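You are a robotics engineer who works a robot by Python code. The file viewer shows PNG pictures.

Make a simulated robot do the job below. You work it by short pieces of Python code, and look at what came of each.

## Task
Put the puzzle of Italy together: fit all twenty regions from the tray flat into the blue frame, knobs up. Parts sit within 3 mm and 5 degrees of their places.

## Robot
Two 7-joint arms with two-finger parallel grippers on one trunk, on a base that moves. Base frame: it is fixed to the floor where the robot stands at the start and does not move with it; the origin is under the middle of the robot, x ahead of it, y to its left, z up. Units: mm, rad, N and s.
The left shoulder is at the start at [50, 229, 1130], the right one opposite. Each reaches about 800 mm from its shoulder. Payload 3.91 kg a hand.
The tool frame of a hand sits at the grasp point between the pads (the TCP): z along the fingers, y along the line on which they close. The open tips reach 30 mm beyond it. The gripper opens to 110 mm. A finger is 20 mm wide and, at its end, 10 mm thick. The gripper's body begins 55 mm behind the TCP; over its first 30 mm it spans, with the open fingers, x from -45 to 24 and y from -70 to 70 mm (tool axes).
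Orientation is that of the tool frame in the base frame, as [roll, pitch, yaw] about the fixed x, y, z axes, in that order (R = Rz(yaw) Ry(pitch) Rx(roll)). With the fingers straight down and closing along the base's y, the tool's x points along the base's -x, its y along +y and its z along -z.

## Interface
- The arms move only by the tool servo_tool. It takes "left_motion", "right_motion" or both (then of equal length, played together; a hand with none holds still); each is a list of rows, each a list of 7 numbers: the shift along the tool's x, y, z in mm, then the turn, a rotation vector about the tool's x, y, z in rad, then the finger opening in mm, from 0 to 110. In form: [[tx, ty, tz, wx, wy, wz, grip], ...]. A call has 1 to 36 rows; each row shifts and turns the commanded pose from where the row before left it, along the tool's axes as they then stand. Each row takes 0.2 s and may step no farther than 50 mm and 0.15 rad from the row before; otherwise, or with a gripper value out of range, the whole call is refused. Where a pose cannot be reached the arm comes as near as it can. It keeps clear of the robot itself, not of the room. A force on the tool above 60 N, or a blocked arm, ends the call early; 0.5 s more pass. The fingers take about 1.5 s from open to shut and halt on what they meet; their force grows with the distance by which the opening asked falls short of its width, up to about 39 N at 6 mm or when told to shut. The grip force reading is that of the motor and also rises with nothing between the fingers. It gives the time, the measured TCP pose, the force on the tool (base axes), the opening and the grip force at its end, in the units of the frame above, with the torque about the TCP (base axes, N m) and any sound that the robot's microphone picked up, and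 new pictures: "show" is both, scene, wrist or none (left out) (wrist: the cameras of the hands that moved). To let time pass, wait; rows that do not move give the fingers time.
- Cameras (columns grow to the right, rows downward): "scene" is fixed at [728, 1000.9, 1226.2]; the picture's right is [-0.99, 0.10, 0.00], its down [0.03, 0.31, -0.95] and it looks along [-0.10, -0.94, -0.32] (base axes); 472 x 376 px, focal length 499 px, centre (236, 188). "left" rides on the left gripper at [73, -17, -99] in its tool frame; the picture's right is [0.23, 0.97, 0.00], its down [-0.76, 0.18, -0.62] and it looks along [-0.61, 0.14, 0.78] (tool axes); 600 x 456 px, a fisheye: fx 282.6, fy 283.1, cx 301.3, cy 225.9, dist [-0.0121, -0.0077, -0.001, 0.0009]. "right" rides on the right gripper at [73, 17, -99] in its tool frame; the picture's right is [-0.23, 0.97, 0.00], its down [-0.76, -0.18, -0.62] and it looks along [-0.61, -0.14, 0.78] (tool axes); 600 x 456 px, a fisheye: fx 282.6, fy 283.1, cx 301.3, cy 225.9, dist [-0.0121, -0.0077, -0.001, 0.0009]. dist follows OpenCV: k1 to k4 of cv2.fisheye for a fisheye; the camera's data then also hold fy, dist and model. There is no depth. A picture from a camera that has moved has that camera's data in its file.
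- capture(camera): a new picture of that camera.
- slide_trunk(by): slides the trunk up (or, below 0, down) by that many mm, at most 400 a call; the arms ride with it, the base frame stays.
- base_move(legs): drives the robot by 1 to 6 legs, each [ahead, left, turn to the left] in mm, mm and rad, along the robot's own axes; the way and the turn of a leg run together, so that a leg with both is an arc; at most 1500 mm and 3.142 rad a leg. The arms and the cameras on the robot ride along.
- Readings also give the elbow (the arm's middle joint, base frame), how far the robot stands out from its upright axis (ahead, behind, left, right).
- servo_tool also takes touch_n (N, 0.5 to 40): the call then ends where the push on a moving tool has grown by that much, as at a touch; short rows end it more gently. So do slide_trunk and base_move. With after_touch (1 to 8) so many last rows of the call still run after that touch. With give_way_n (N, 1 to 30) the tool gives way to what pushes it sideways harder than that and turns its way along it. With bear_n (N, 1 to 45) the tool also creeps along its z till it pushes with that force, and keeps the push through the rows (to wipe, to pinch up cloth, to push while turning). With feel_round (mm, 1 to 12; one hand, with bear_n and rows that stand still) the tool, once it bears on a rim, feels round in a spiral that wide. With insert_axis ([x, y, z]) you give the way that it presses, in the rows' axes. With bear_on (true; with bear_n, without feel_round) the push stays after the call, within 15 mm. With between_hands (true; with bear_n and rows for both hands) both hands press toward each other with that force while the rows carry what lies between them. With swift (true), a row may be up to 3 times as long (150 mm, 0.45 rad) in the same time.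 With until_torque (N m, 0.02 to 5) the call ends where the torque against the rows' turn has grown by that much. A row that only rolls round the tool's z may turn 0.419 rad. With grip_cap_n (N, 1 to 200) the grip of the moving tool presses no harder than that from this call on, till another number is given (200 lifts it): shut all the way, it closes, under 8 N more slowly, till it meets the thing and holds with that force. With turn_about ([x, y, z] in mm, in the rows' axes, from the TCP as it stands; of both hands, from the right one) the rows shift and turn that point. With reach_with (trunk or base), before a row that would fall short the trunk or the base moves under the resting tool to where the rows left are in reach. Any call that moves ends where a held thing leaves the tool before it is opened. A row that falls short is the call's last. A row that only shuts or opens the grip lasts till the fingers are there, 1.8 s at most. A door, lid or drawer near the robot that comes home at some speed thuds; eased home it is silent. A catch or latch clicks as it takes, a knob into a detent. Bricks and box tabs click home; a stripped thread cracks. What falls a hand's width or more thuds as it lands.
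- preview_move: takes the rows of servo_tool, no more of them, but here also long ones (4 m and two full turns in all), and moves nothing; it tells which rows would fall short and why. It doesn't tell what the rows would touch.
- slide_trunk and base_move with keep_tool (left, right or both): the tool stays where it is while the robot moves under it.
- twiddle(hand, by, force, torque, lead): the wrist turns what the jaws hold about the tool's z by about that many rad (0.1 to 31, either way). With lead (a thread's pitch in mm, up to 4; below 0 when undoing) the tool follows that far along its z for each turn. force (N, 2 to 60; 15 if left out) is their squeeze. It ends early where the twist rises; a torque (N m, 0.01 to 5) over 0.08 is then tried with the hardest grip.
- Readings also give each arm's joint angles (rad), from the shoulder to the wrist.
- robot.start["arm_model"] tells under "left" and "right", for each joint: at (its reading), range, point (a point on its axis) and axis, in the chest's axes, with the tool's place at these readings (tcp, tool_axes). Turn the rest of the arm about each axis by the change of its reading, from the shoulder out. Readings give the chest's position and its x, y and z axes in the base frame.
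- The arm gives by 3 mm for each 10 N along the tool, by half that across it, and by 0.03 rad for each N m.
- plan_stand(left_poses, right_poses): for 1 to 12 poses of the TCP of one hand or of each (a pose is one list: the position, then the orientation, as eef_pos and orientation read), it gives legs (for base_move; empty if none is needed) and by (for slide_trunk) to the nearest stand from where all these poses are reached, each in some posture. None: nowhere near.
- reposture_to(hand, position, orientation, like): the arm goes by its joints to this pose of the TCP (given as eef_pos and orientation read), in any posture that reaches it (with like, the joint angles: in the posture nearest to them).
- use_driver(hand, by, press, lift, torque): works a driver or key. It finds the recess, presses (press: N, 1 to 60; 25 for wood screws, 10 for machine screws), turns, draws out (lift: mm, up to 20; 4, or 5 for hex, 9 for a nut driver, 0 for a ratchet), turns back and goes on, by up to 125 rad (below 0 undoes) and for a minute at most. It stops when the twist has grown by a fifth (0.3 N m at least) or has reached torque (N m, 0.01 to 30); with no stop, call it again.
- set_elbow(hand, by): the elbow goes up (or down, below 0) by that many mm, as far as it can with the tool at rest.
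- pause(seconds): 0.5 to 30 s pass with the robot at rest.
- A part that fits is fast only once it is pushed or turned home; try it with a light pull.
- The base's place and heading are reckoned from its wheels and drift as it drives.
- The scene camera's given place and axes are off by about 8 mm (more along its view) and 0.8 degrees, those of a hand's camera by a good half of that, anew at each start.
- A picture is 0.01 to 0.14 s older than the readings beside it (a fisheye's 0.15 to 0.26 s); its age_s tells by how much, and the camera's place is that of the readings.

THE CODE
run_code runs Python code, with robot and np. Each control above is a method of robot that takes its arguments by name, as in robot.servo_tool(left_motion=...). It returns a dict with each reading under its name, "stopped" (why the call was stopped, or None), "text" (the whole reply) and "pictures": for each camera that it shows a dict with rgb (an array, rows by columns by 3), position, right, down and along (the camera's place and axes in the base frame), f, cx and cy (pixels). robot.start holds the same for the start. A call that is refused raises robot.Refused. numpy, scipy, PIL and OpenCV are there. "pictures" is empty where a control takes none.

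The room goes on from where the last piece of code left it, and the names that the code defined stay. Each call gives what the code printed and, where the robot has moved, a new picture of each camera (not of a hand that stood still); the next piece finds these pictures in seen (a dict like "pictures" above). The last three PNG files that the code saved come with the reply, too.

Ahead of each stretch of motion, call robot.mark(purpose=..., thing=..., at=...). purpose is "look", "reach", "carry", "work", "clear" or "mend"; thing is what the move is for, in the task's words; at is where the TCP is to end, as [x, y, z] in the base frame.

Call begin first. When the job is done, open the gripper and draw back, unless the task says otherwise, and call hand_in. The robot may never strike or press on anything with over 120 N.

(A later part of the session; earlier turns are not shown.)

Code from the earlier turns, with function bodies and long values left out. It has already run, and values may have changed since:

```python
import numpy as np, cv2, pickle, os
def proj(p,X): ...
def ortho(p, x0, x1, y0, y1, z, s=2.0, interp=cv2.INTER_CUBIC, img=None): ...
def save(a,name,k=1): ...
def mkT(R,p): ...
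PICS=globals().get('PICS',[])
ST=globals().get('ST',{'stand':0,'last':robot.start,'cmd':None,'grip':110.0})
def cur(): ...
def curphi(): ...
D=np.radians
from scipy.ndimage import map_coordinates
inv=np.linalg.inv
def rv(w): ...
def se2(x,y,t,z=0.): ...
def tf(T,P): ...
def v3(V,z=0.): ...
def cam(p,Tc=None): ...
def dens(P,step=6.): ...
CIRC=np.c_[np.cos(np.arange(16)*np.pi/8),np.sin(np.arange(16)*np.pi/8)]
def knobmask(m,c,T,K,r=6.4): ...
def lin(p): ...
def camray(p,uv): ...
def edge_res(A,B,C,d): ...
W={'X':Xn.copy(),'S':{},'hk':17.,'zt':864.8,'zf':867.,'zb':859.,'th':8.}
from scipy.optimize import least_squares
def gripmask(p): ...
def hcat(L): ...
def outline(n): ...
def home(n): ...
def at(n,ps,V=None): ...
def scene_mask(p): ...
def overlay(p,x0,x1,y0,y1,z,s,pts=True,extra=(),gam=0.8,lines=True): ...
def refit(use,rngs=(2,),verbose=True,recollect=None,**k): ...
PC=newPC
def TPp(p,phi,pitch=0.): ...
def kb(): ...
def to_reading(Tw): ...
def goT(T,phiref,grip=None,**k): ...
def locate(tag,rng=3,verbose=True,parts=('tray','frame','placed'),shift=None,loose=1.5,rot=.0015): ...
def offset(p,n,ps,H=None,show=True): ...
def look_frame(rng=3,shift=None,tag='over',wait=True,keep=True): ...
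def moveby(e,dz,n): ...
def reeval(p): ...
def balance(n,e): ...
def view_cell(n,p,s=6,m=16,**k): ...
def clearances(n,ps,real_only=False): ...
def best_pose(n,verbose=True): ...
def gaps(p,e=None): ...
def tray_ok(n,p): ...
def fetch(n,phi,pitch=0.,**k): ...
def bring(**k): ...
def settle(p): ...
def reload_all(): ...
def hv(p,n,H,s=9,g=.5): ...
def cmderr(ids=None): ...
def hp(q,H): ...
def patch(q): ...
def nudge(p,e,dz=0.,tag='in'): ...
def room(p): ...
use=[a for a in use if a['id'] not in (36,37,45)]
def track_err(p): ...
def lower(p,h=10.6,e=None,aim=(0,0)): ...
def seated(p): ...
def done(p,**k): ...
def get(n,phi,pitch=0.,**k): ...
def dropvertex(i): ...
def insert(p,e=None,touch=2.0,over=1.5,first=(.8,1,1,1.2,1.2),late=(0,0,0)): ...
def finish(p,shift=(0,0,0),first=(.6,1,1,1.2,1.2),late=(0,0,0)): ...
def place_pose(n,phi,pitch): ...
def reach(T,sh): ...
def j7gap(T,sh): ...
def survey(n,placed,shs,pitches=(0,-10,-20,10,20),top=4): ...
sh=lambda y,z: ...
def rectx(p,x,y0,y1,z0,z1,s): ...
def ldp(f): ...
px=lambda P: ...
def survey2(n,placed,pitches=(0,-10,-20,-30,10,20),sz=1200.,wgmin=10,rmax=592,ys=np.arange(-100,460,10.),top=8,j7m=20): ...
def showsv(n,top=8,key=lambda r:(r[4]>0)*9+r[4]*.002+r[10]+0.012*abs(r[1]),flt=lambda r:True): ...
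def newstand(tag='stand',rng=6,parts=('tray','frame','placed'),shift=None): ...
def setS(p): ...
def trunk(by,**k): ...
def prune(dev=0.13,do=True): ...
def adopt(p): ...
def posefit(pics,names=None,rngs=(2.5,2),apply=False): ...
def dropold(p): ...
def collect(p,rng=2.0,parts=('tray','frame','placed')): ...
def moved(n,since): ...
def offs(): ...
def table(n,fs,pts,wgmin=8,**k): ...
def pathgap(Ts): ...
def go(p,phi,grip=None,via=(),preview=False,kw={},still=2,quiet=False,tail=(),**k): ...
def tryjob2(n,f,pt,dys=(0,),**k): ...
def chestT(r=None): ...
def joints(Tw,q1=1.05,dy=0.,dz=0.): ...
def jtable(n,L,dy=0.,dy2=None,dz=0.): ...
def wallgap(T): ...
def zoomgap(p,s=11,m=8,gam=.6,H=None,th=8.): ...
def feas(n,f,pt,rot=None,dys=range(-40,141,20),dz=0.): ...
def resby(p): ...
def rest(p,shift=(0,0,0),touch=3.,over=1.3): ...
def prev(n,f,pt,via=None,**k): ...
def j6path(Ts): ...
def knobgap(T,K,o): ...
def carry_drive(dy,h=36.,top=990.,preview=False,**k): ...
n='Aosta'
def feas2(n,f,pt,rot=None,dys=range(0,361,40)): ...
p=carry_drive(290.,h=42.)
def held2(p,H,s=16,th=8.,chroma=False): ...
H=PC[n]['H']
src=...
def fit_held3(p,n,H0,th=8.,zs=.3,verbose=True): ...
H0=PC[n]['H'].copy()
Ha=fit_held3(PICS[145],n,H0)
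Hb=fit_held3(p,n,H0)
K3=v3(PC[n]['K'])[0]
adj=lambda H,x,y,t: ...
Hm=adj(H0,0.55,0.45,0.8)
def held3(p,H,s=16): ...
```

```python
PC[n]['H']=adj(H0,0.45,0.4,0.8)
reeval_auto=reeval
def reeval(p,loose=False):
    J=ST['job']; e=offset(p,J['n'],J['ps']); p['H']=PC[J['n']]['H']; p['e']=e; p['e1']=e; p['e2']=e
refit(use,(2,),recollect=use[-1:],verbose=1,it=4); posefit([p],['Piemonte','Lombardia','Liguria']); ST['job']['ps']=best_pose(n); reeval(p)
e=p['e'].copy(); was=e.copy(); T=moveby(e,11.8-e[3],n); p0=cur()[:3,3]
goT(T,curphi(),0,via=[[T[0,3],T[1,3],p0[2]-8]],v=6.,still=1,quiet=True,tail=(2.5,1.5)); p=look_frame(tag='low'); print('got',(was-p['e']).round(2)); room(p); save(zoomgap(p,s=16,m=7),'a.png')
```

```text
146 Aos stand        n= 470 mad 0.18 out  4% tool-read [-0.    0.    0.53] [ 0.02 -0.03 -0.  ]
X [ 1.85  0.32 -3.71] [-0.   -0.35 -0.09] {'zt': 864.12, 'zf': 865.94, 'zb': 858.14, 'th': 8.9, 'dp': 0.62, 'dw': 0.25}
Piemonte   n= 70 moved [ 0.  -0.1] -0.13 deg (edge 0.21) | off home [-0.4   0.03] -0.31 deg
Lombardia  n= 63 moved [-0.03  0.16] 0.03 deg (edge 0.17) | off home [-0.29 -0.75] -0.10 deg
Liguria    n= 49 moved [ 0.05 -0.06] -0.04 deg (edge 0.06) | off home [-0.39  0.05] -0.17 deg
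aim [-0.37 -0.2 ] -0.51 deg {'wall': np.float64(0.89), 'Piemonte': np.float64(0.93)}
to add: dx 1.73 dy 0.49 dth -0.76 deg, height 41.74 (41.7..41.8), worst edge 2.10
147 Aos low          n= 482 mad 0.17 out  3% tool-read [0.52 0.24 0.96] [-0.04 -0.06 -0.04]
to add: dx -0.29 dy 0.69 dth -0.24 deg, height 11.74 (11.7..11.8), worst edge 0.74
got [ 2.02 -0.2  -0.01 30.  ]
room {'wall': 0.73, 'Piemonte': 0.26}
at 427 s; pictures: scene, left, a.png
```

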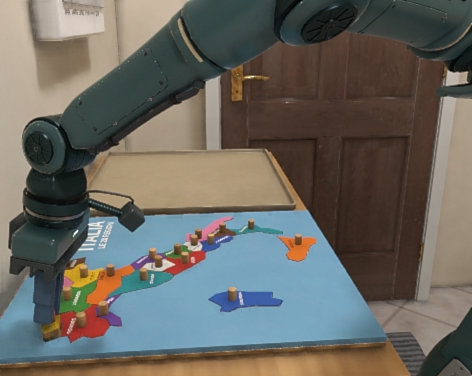

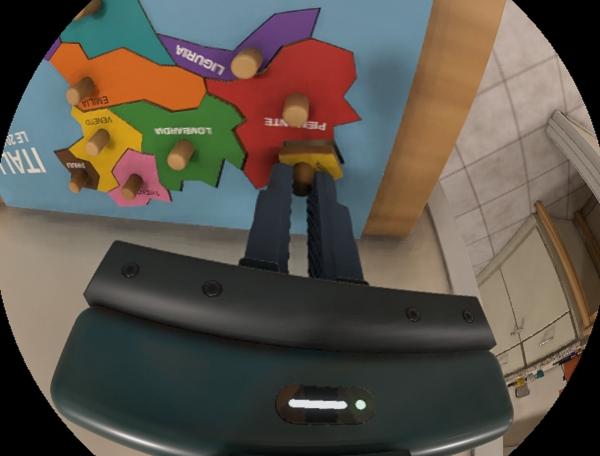

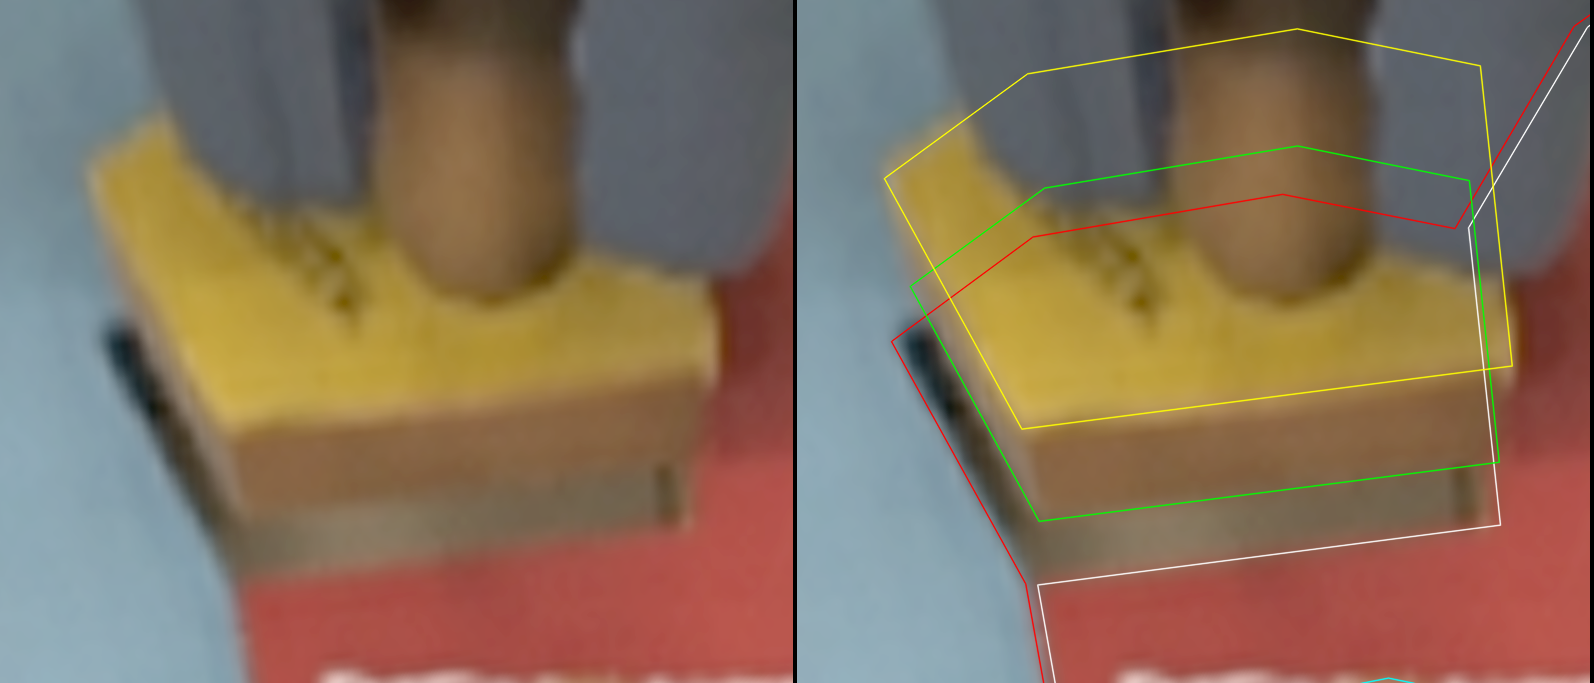

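```python
p=finish(p,shift=(-0.2,0.62,0),first=(.7,.8,.9,1,1.2))
if seated(p): q=done(p)
else: save(zoomgap(p,s=16,m=7),'a.png')
```

```text
t 429.7 p [898.1 459.4 902. ] phi -9.09 zax [192. -29.] F [-0.2, -0.5, 0.9] M [0.0, -0.03, 0.0] open 10.2 39.1 q [0.775, 1.777, -1.475, 1.283, -1.251, 0.787, -2.813] elb [627.8, 556.2, 1248.6] stop stopped in row 12 (left hand): the force on the tool changed by as much as was asked; the commanded pose now lies on the row's line, as far along as the tool got
148 Aos in           n= 490 mad 0.19 out  2% tool-read [ 0.46  0.38 -0.32] [-0.01 -0.07 -0.03]
to add: dx -0.24 dy 0.69 dth -0.24 deg, height 0.03 (-0.0..0.0), worst edge 0.74
gaps {'wall': 0.78, 'Piemonte': 0.27}
room {'wall': 0.78, 'Piemonte': 0.27}
SEATED
149 Aos left         n= 491 mad 0.16 out  3% tool-read [0.54 0.6  0.77] [ 0.1   0.05 -0.09]
Aosta lies off by [-0.08 -0.92] -1.06 deg worst edge 1.13 pts 20 None
149 Aos left         n= 492 mad 0.16 out  2% tool-read [0.16 0.29 0.76] [ 0.1   0.06 -0.05]
X [ 1.85  0.32 -3.72] [-0.   -0.35 -0.09] {'zt': 864.12, 'zf': 865.94, 'zb': 858.15, 'th': 8.89, 'dp': 0.62, 'dw': 0.26}
{'Sic': (-0.2, 0.4, -0.1), 'Pug': (0.2, -0.7, -0.1), 'Cam': (-0.1, -0.5, 0.3), 'Laz': (-0.4, 0.4, -0.0), 'Mol': (-0.8, 0.4, -1.3), 'Abr': (-0.2, 0.8, 0.6), 'Mar': (0.4, 0.1, -0.4), 'Umb': (-1.4, -0.0, -0.4), 'Tos': (-0.2, 0.4, 0.2), 'Bas': (0.5, -0.4, 0.5), 'Cal': (0.4, 0.2, 0.2), 'Emi': (-0.3, 0.2, 0.2), 'Ven': (0.3, -0.3, 0.2), 'Fri': (0.5, 0.3, -0.7), 'Lig': (-0.5, 0.1, -0.1), 'Tre': (0.2, -0.3, -0.1), 'Lom': (-0.3, -0.9, -0.1), 'Sar': (0.2, -0.4, 0.0), 'Pie': (-0.4, 0.1, -0.2), 'Aos': (-0.1, -0.9, -1.1)}
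at 433 s; pictures: scene, left, a.png, b.png
```

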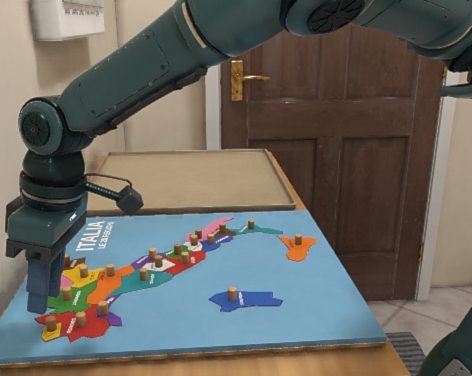

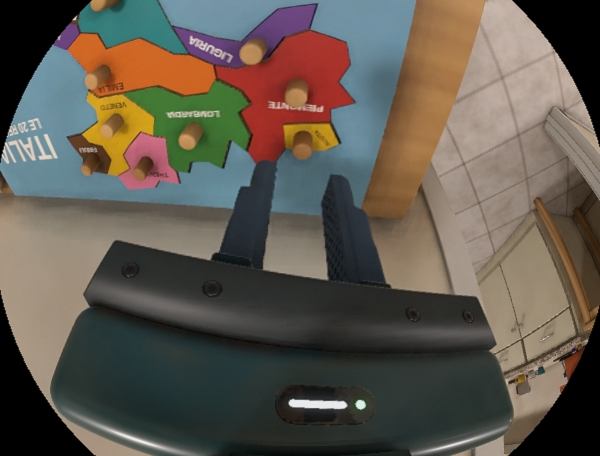

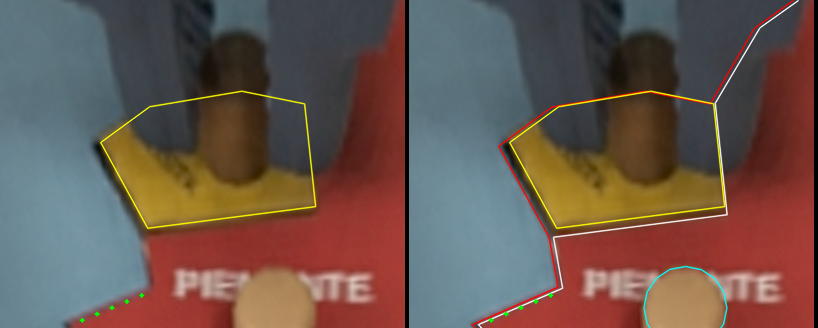

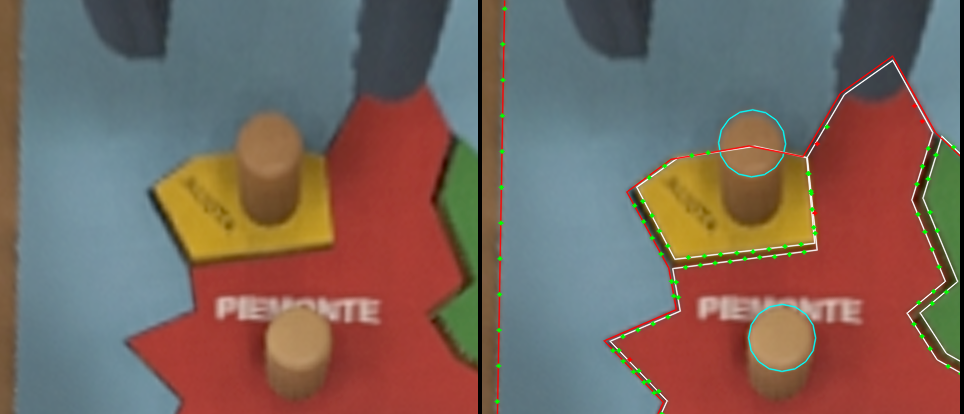

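```python
pp=dict(PICS[149]); pp['open']=110.; m=gripmask(pp); R=[]
for x in (600,640,680,720):
  for y in (260,300,340):
    for z in (1060,1100,1140):
      for f in (-9,10,30):
        for pt in (-5,5,15):
            T=TPp([x,y,z],D(f),D(pt)); c=cam(pp,T@W['X']); fr=[]
            for k in PC:
                u=np.round(proj(c,v3(outline(k),W['zt']))).astype(int); ok=(u[:,0]>2)&(u[:,0]<597)&(u[:,1]>2)&(u[:,1]<450); u=np.clip(u,0,[599,455]); fr.append((ok&(m[u[:,1],u[:,0]]==0)).mean())
            R.append((round(float(np.mean(fr)),3),round(float(min(fr)),2),x,y,z,f,pt))
for z in (1060,1100,1140): print(sorted([r for r in R if r[4]==z],key=lambda r:-r[0])[:5])
```

```text
[(0.94, 0.33, 680, 260, 1060, 10, -5), (0.933, 0.0, 680, 340, 1060, -9, -5), (0.92, 0.0, 680, 300, 1060, 10, -5), (0.917, 0.0, 680, 340, 1060, 10, -5), (0.912, 0.54, 640, 300, 1060, -9, -5)]
[(0.983, 0.85, 600, 300, 1100, -9, -5), (0.981, 0.67, 640, 340, 1100, -9, -5), (0.976, 0.58, 640, 260, 1100, 10, -5), (0.972, 0.58, 640, 300, 1100, 10, -5), (0.968, 0.67, 640, 260, 1100, 30, -5)]
[(1.0, 1.0, 600, 260, 1140, 10, -5), (1.0, 1.0, 600, 260, 1140, 30, -5), (0.997, 0.94, 600, 340, 1140, -9, -5), (0.995, 0.9, 600, 300, 1140, -9, -5), (0.988, 0.75, 600, 300, 1140, 10, -5)]
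at 433 s; pictures: none, as the robot has not moved
```

```python
T=to_reading(TPp([610,310,1125],D(0),D(-5))); p0=cur()[:3,3]; a=dict(via=[[p0[0]-10,p0[1],1020]],gspan=(0.15,0.8),turn=(0.1,0.9))
txt,nr=goT(T,D(0),110,preview=True,**a); print(txt,nr)
if txt.startswith('every'):
    robot.mark(purpose='clear',thing='puzzle of Italy',at=[float(v) for v in T[:3,3]]); goT(T,D(0),110,**a)
    p=locate('final',4); pf=p; save(overlay(p,485,975,90,520,W['zf'],3.,lines=False,pts=False),'a.png'); save(overlay(p,485,975,90,520,W['zf'],3.,pts=False),'b.png')
```

```text
every row is in reach wall (39.2, 0) 13
t 436.1 p [ 608.2  312.6 1122.5] phi 0.09 zax [93. -0.] F [0.2, 0.9, -0.3] M [0.01, 0.02, -0.02] open 110.2 0.1 q [0.726, 2.302, -0.618, 2.452, -1.14, 1.307, -1.723] elb [521.5, 600.0, 1376.9] stop None
  err [-1.57  2.62 -2.5 ] [-0.03 -0.33 -0.34] rows 13
150 final            n= 411 mad 0.19 out  8% tool-read [-0.52  0.85  1.34] [0.07 0.09 0.1 ]
at 437 s; pictures: scene, left, a.png, b.png
```

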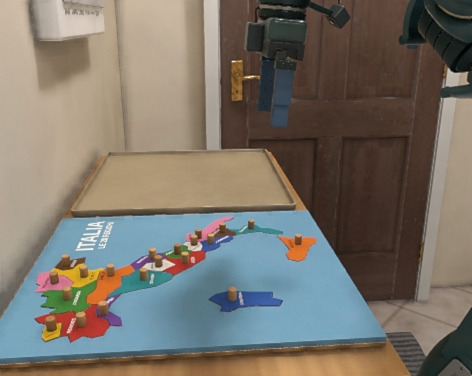

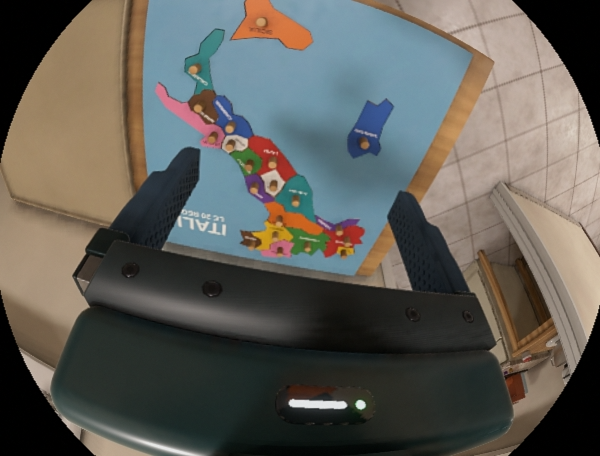

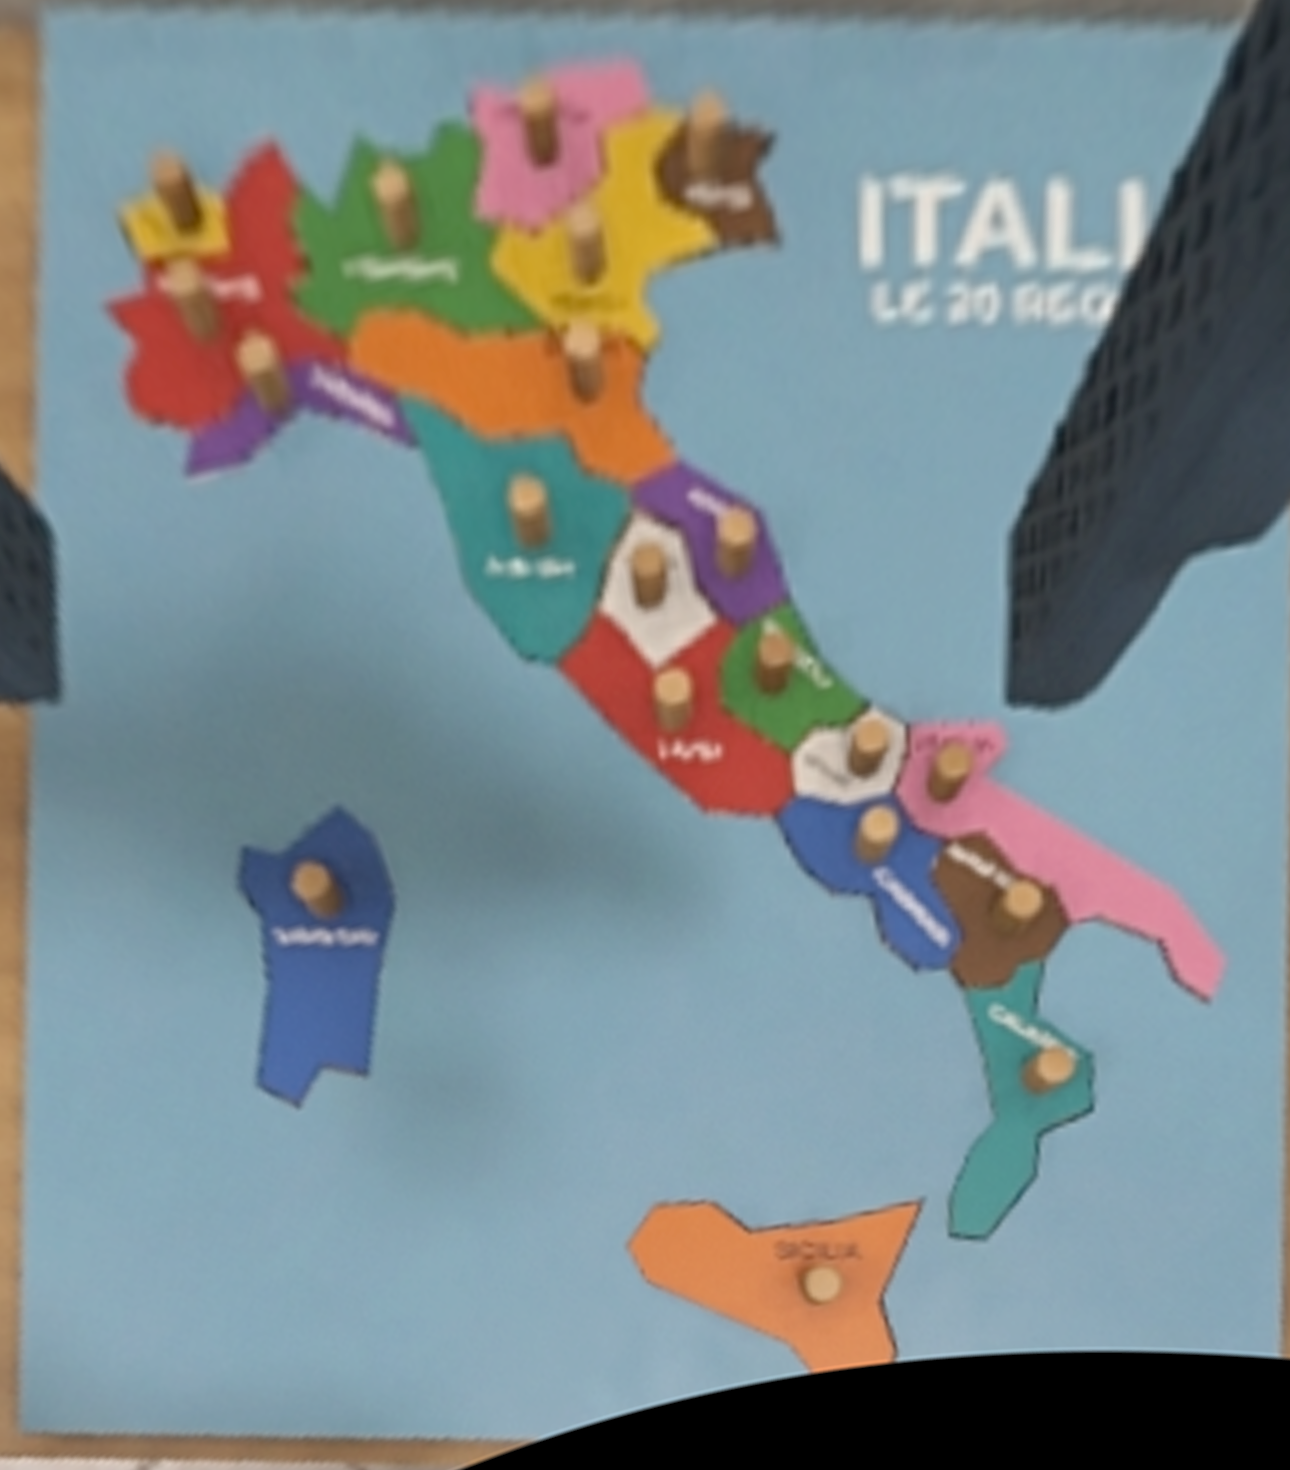

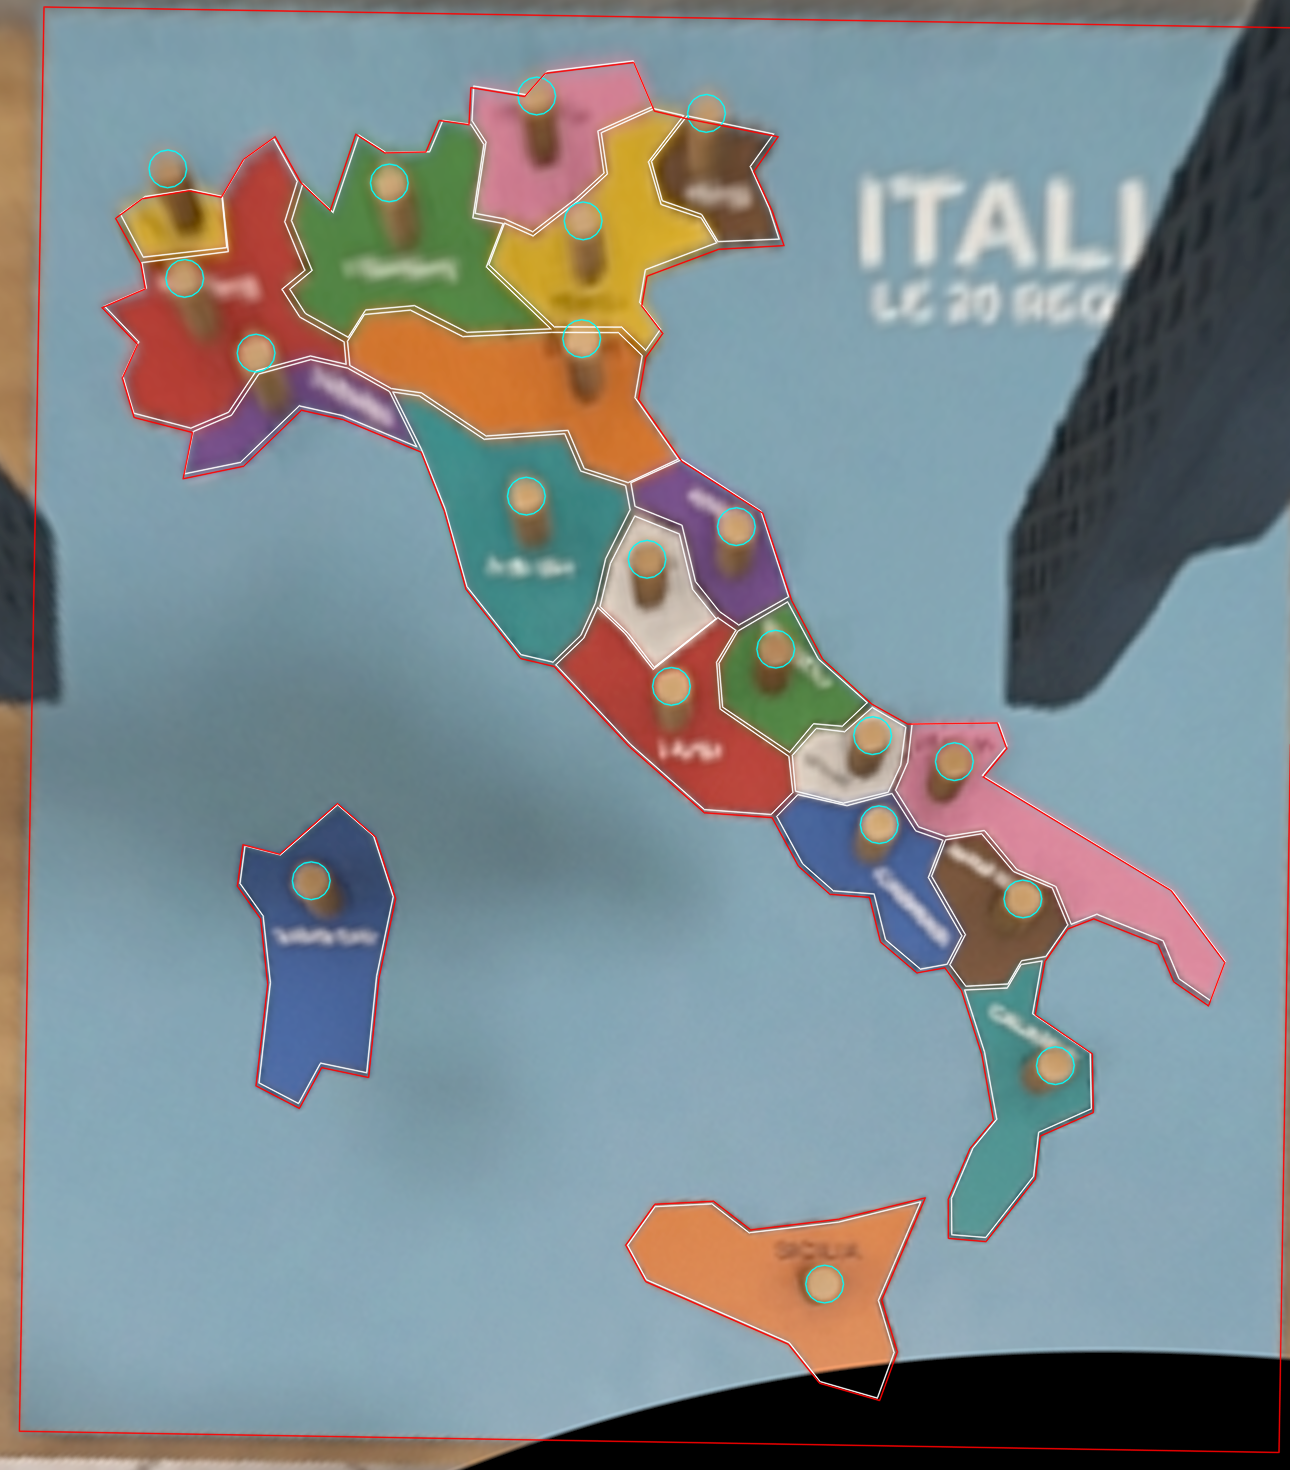

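```python
new=posefit([pf,PICS[149]]); print(len(ST['placed']),'max off %.2f mm'%max(np.linalg.norm((new[k]-home(k))[:2]) for k in new),'max turn %.2f deg'%max(abs(np.degrees(new[k][2])) for k in new))
A=np.mean([robot.capture(camera='scene')['pictures']['scene']['rgb'].astype(float) for _ in range(6)],0).astype(np.uint8)
save(cv2.resize(A[200:355,15:335],None,fx=5.8,fy=5.8,interpolation=cv2.INTER_CUBIC),'a.png'); print(ST['last']['left_opening'],ST['last']['right_opening'])
```

```text
Sicilia    n= 30 moved [-0.13  0.22] 0.04 deg (edge 0.29) | off home [-0.34  0.59] -0.04 deg
Puglia     n= 25 moved [-0.17 -0.17] 0.10 deg (edge 0.28) | off home [ 0.04 -0.84] -0.01 deg
Campania   n= 13 moved [-0.25 -0.4 ] -0.36 deg (edge 0.50) | off home [-0.38 -0.93] -0.10 deg
Lazio      n= 23 moved [-0.27  0.01] -1.05 deg (edge 0.89) | off home [-0.65  0.36] -1.10 deg
Abruzzo    n=  9 moved [ 1.1  -0.51] -2.42 deg (edge 1.83) | off home [0.86 0.26] -1.85 deg
Toscana    n= 47 moved [0.   0.19] -0.11 deg (edge 0.22) | off home [-0.17  0.55] 0.07 deg
Basilicata n= 11 moved [-0.12 -0.1 ] -3.43 deg (edge 1.65) | off home [ 0.37 -0.52] -2.96 deg
Calabria   n= 21 moved [0.12 0.24] 0.03 deg (edge 0.28) | off home [0.54 0.47] 0.24 deg
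Emilia     n= 72 moved [0.01 0.07] -0.01 deg (edge 0.07) | off home [-0.28  0.3 ] 0.18 deg
Veneto     n= 54 moved [-0.11  0.03] 0.08 deg (edge 0.17) | off home [ 0.19 -0.23] 0.29 deg
Friuli     n= 17 moved [ 0.23 -0.88] 1.98 deg (edge 1.82) | off home [ 0.7  -0.56] 1.28 deg
Liguria    n= 60 moved [0.04 0.07] 0.01 deg (edge 0.08) | off home [-0.42  0.2 ] -0.08 deg
Trentino   n= 38 moved [-0.05 -0.02] -0.07 deg (edge 0.08) | off home [ 0.11 -0.34] -0.19 deg
Lombardia  n= 75 moved [-0.06  0.07] 0.15 deg (edge 0.19) | off home [-0.32 -0.81] 0.06 deg
Sardegna   n= 26 moved [-0.01 -0.01] -0.15 deg (edge 0.16) | off home [ 0.21 -0.41] -0.10 deg
Piemonte   n= 89 moved [-0.03 -0.05] -0.07 deg (edge 0.12) | off home [-0.44  0.1 ] -0.29 deg
Aosta      n= 22 moved [0. 0.] -0.01 deg (edge 0.01) | off home [-0.06 -0.91] -1.07 deg
20 max off 2.55 mm max turn 8.55 deg
110.2 110.0
at 437 s; pictures: a.png
```

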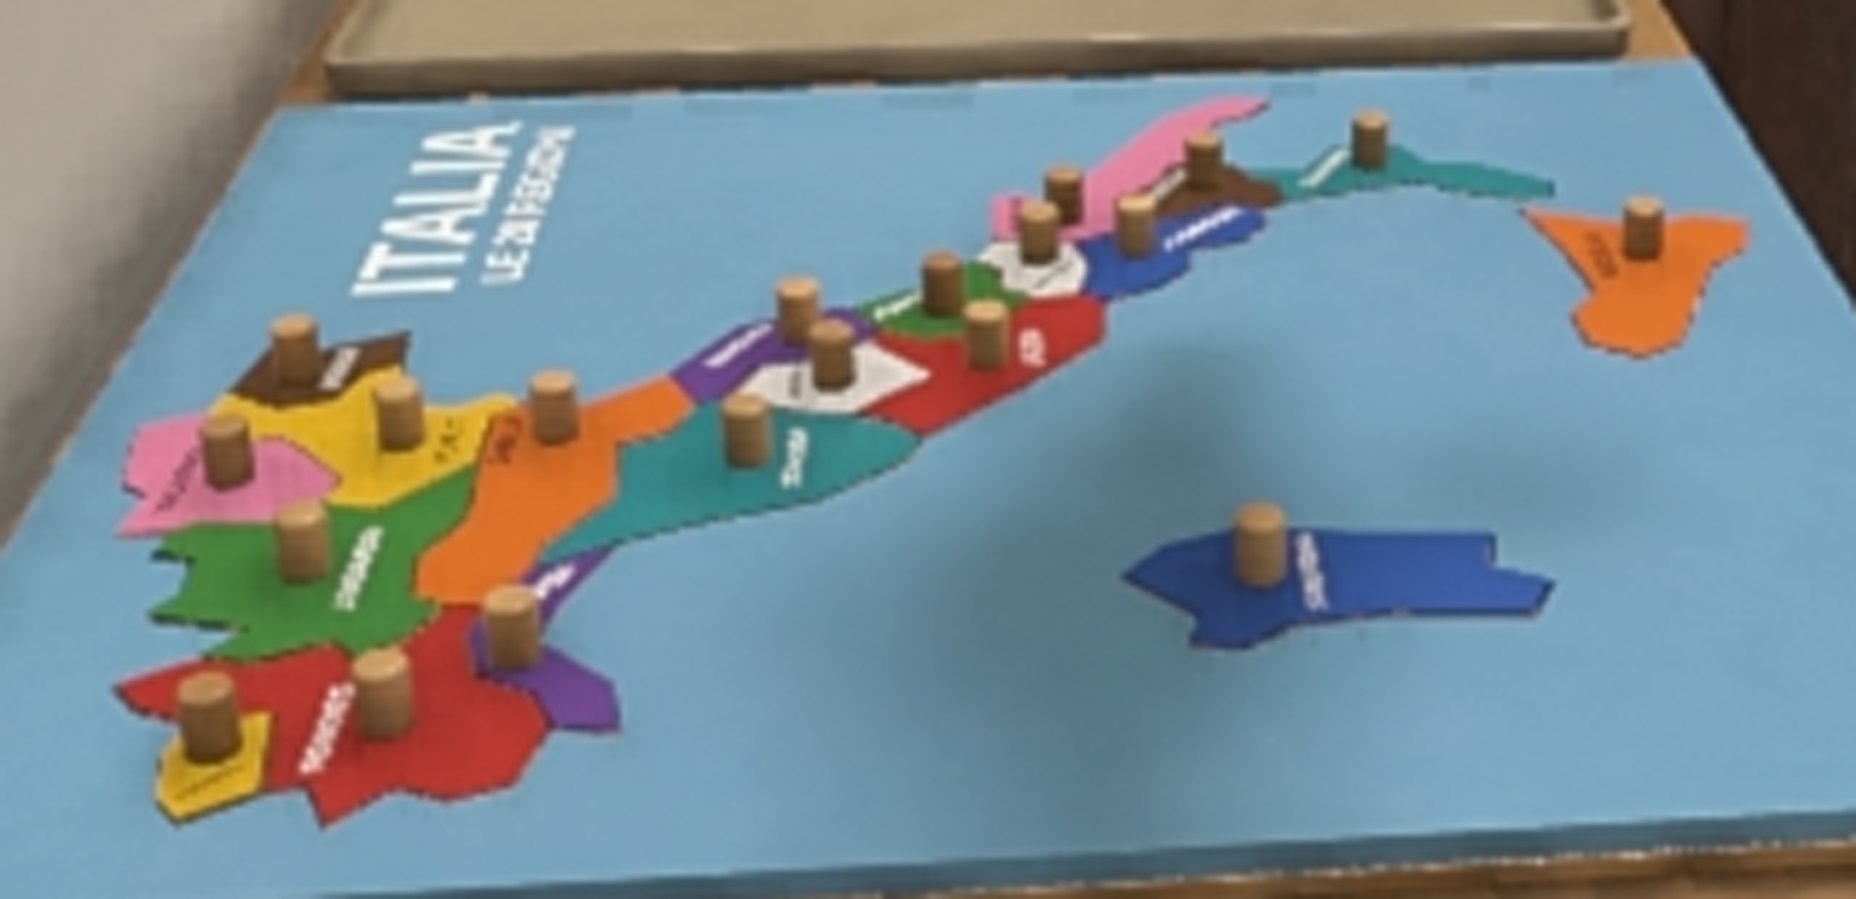

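```python
from scipy.optimize import minimize
print({k:(sum(o[1]==k for o in pf['obs']),(new[k]-home(k))[:2].round(1).tolist(),round(float(np.degrees(new[k][2])),1)) for k in ('Molise','Marche','Umbria')})
caps=np.mean([robot.capture(camera='left')['pictures']['left']['rgb'].astype(np.float32) for _ in range(4)],0)/255; c=cam(pf); mk=scene_mask(pf)
def samp(P):
    u=proj(c,v3(P,W['zb']+W['th'])); return np.stack([map_coordinates(caps[...,k],u[:,::-1].T,order=1) for k in range(3)],1),mk[np.clip(np.round(u[:,1]).astype(int),0,455),np.clip(np.round(u[:,0]).astype(int),0,599)]==0
for k in ('Molise','Marche','Umbria','Abruzzo','Basilicata','Friuli','Lazio','Campania'):
    P=dens(outline(k),.7); e=np.roll(P,-1,0)-P; nn=np.c_[e[:,1],-e[:,0]]/np.linalg.norm(e,axis=1)[:,None]; ps0=PC[k]['pose']
    ci,o1=samp(at(k,ps0,P-3*nn)); co,o2=samp(at(k,ps0,P+4*nn)); _,o3=samp(at(k,ps0,P)); col=np.median(ci[o1],0); dc=col-co; ok=o1&o2&o3&(np.linalg.norm(dc,axis=1)>.15)&(np.linalg.norm(ci-col,axis=1)<.15)
    def f(x):
        I,_=samp(at(k,home(k)+x[:3]*[1,1,D(1)],P+x[3]*nn)); return (((I-co)*dc).sum(1)/(dc*dc).sum(1).clip(1e-3)-.5)[ok]
    s=least_squares(f,np.r_[(ps0-home(k))[:2],np.degrees(ps0[2]),.3],diff_step=None,loss='soft_l1',f_scale=.2,x_scale=1); print('%-10s n=%3d off %s turn %.1f deg'%(k,ok.sum(),s.x[:2].round(1),s.x[2]))
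```

```text
{'Molise': (5, [-0.9, 0.8], -1.1), 'Marche': (4, [1.4, 2.1], 8.5), 'Umbria': (5, [-1.9, -0.4], -0.9)}
Molise     n=104 off [-0.8  0.9] turn 0.2 deg
Marche     n=203 off [-0.7  0.1] turn 0.2 deg
Umbria     n=160 off [-1.9 -0.3] turn -0.6 deg
Abruzzo    n=165 off [-0.7 -0. ] turn -0.5 deg
Basilicata n=176 off [ 0.5 -0.4] turn -0.4 deg
Friuli     n=156 off [-0.2 -0.3] turn -1.8 deg
Lazio      n=342 off [-0.8 -0.1] turn 0.1 deg
Campania   n=229 off [-0.6  0.1] turn 0.1 deg
at 437 s; pictures: none, as the robot has not moved
```

Request:
hand_in()

```text
Handed in.
```

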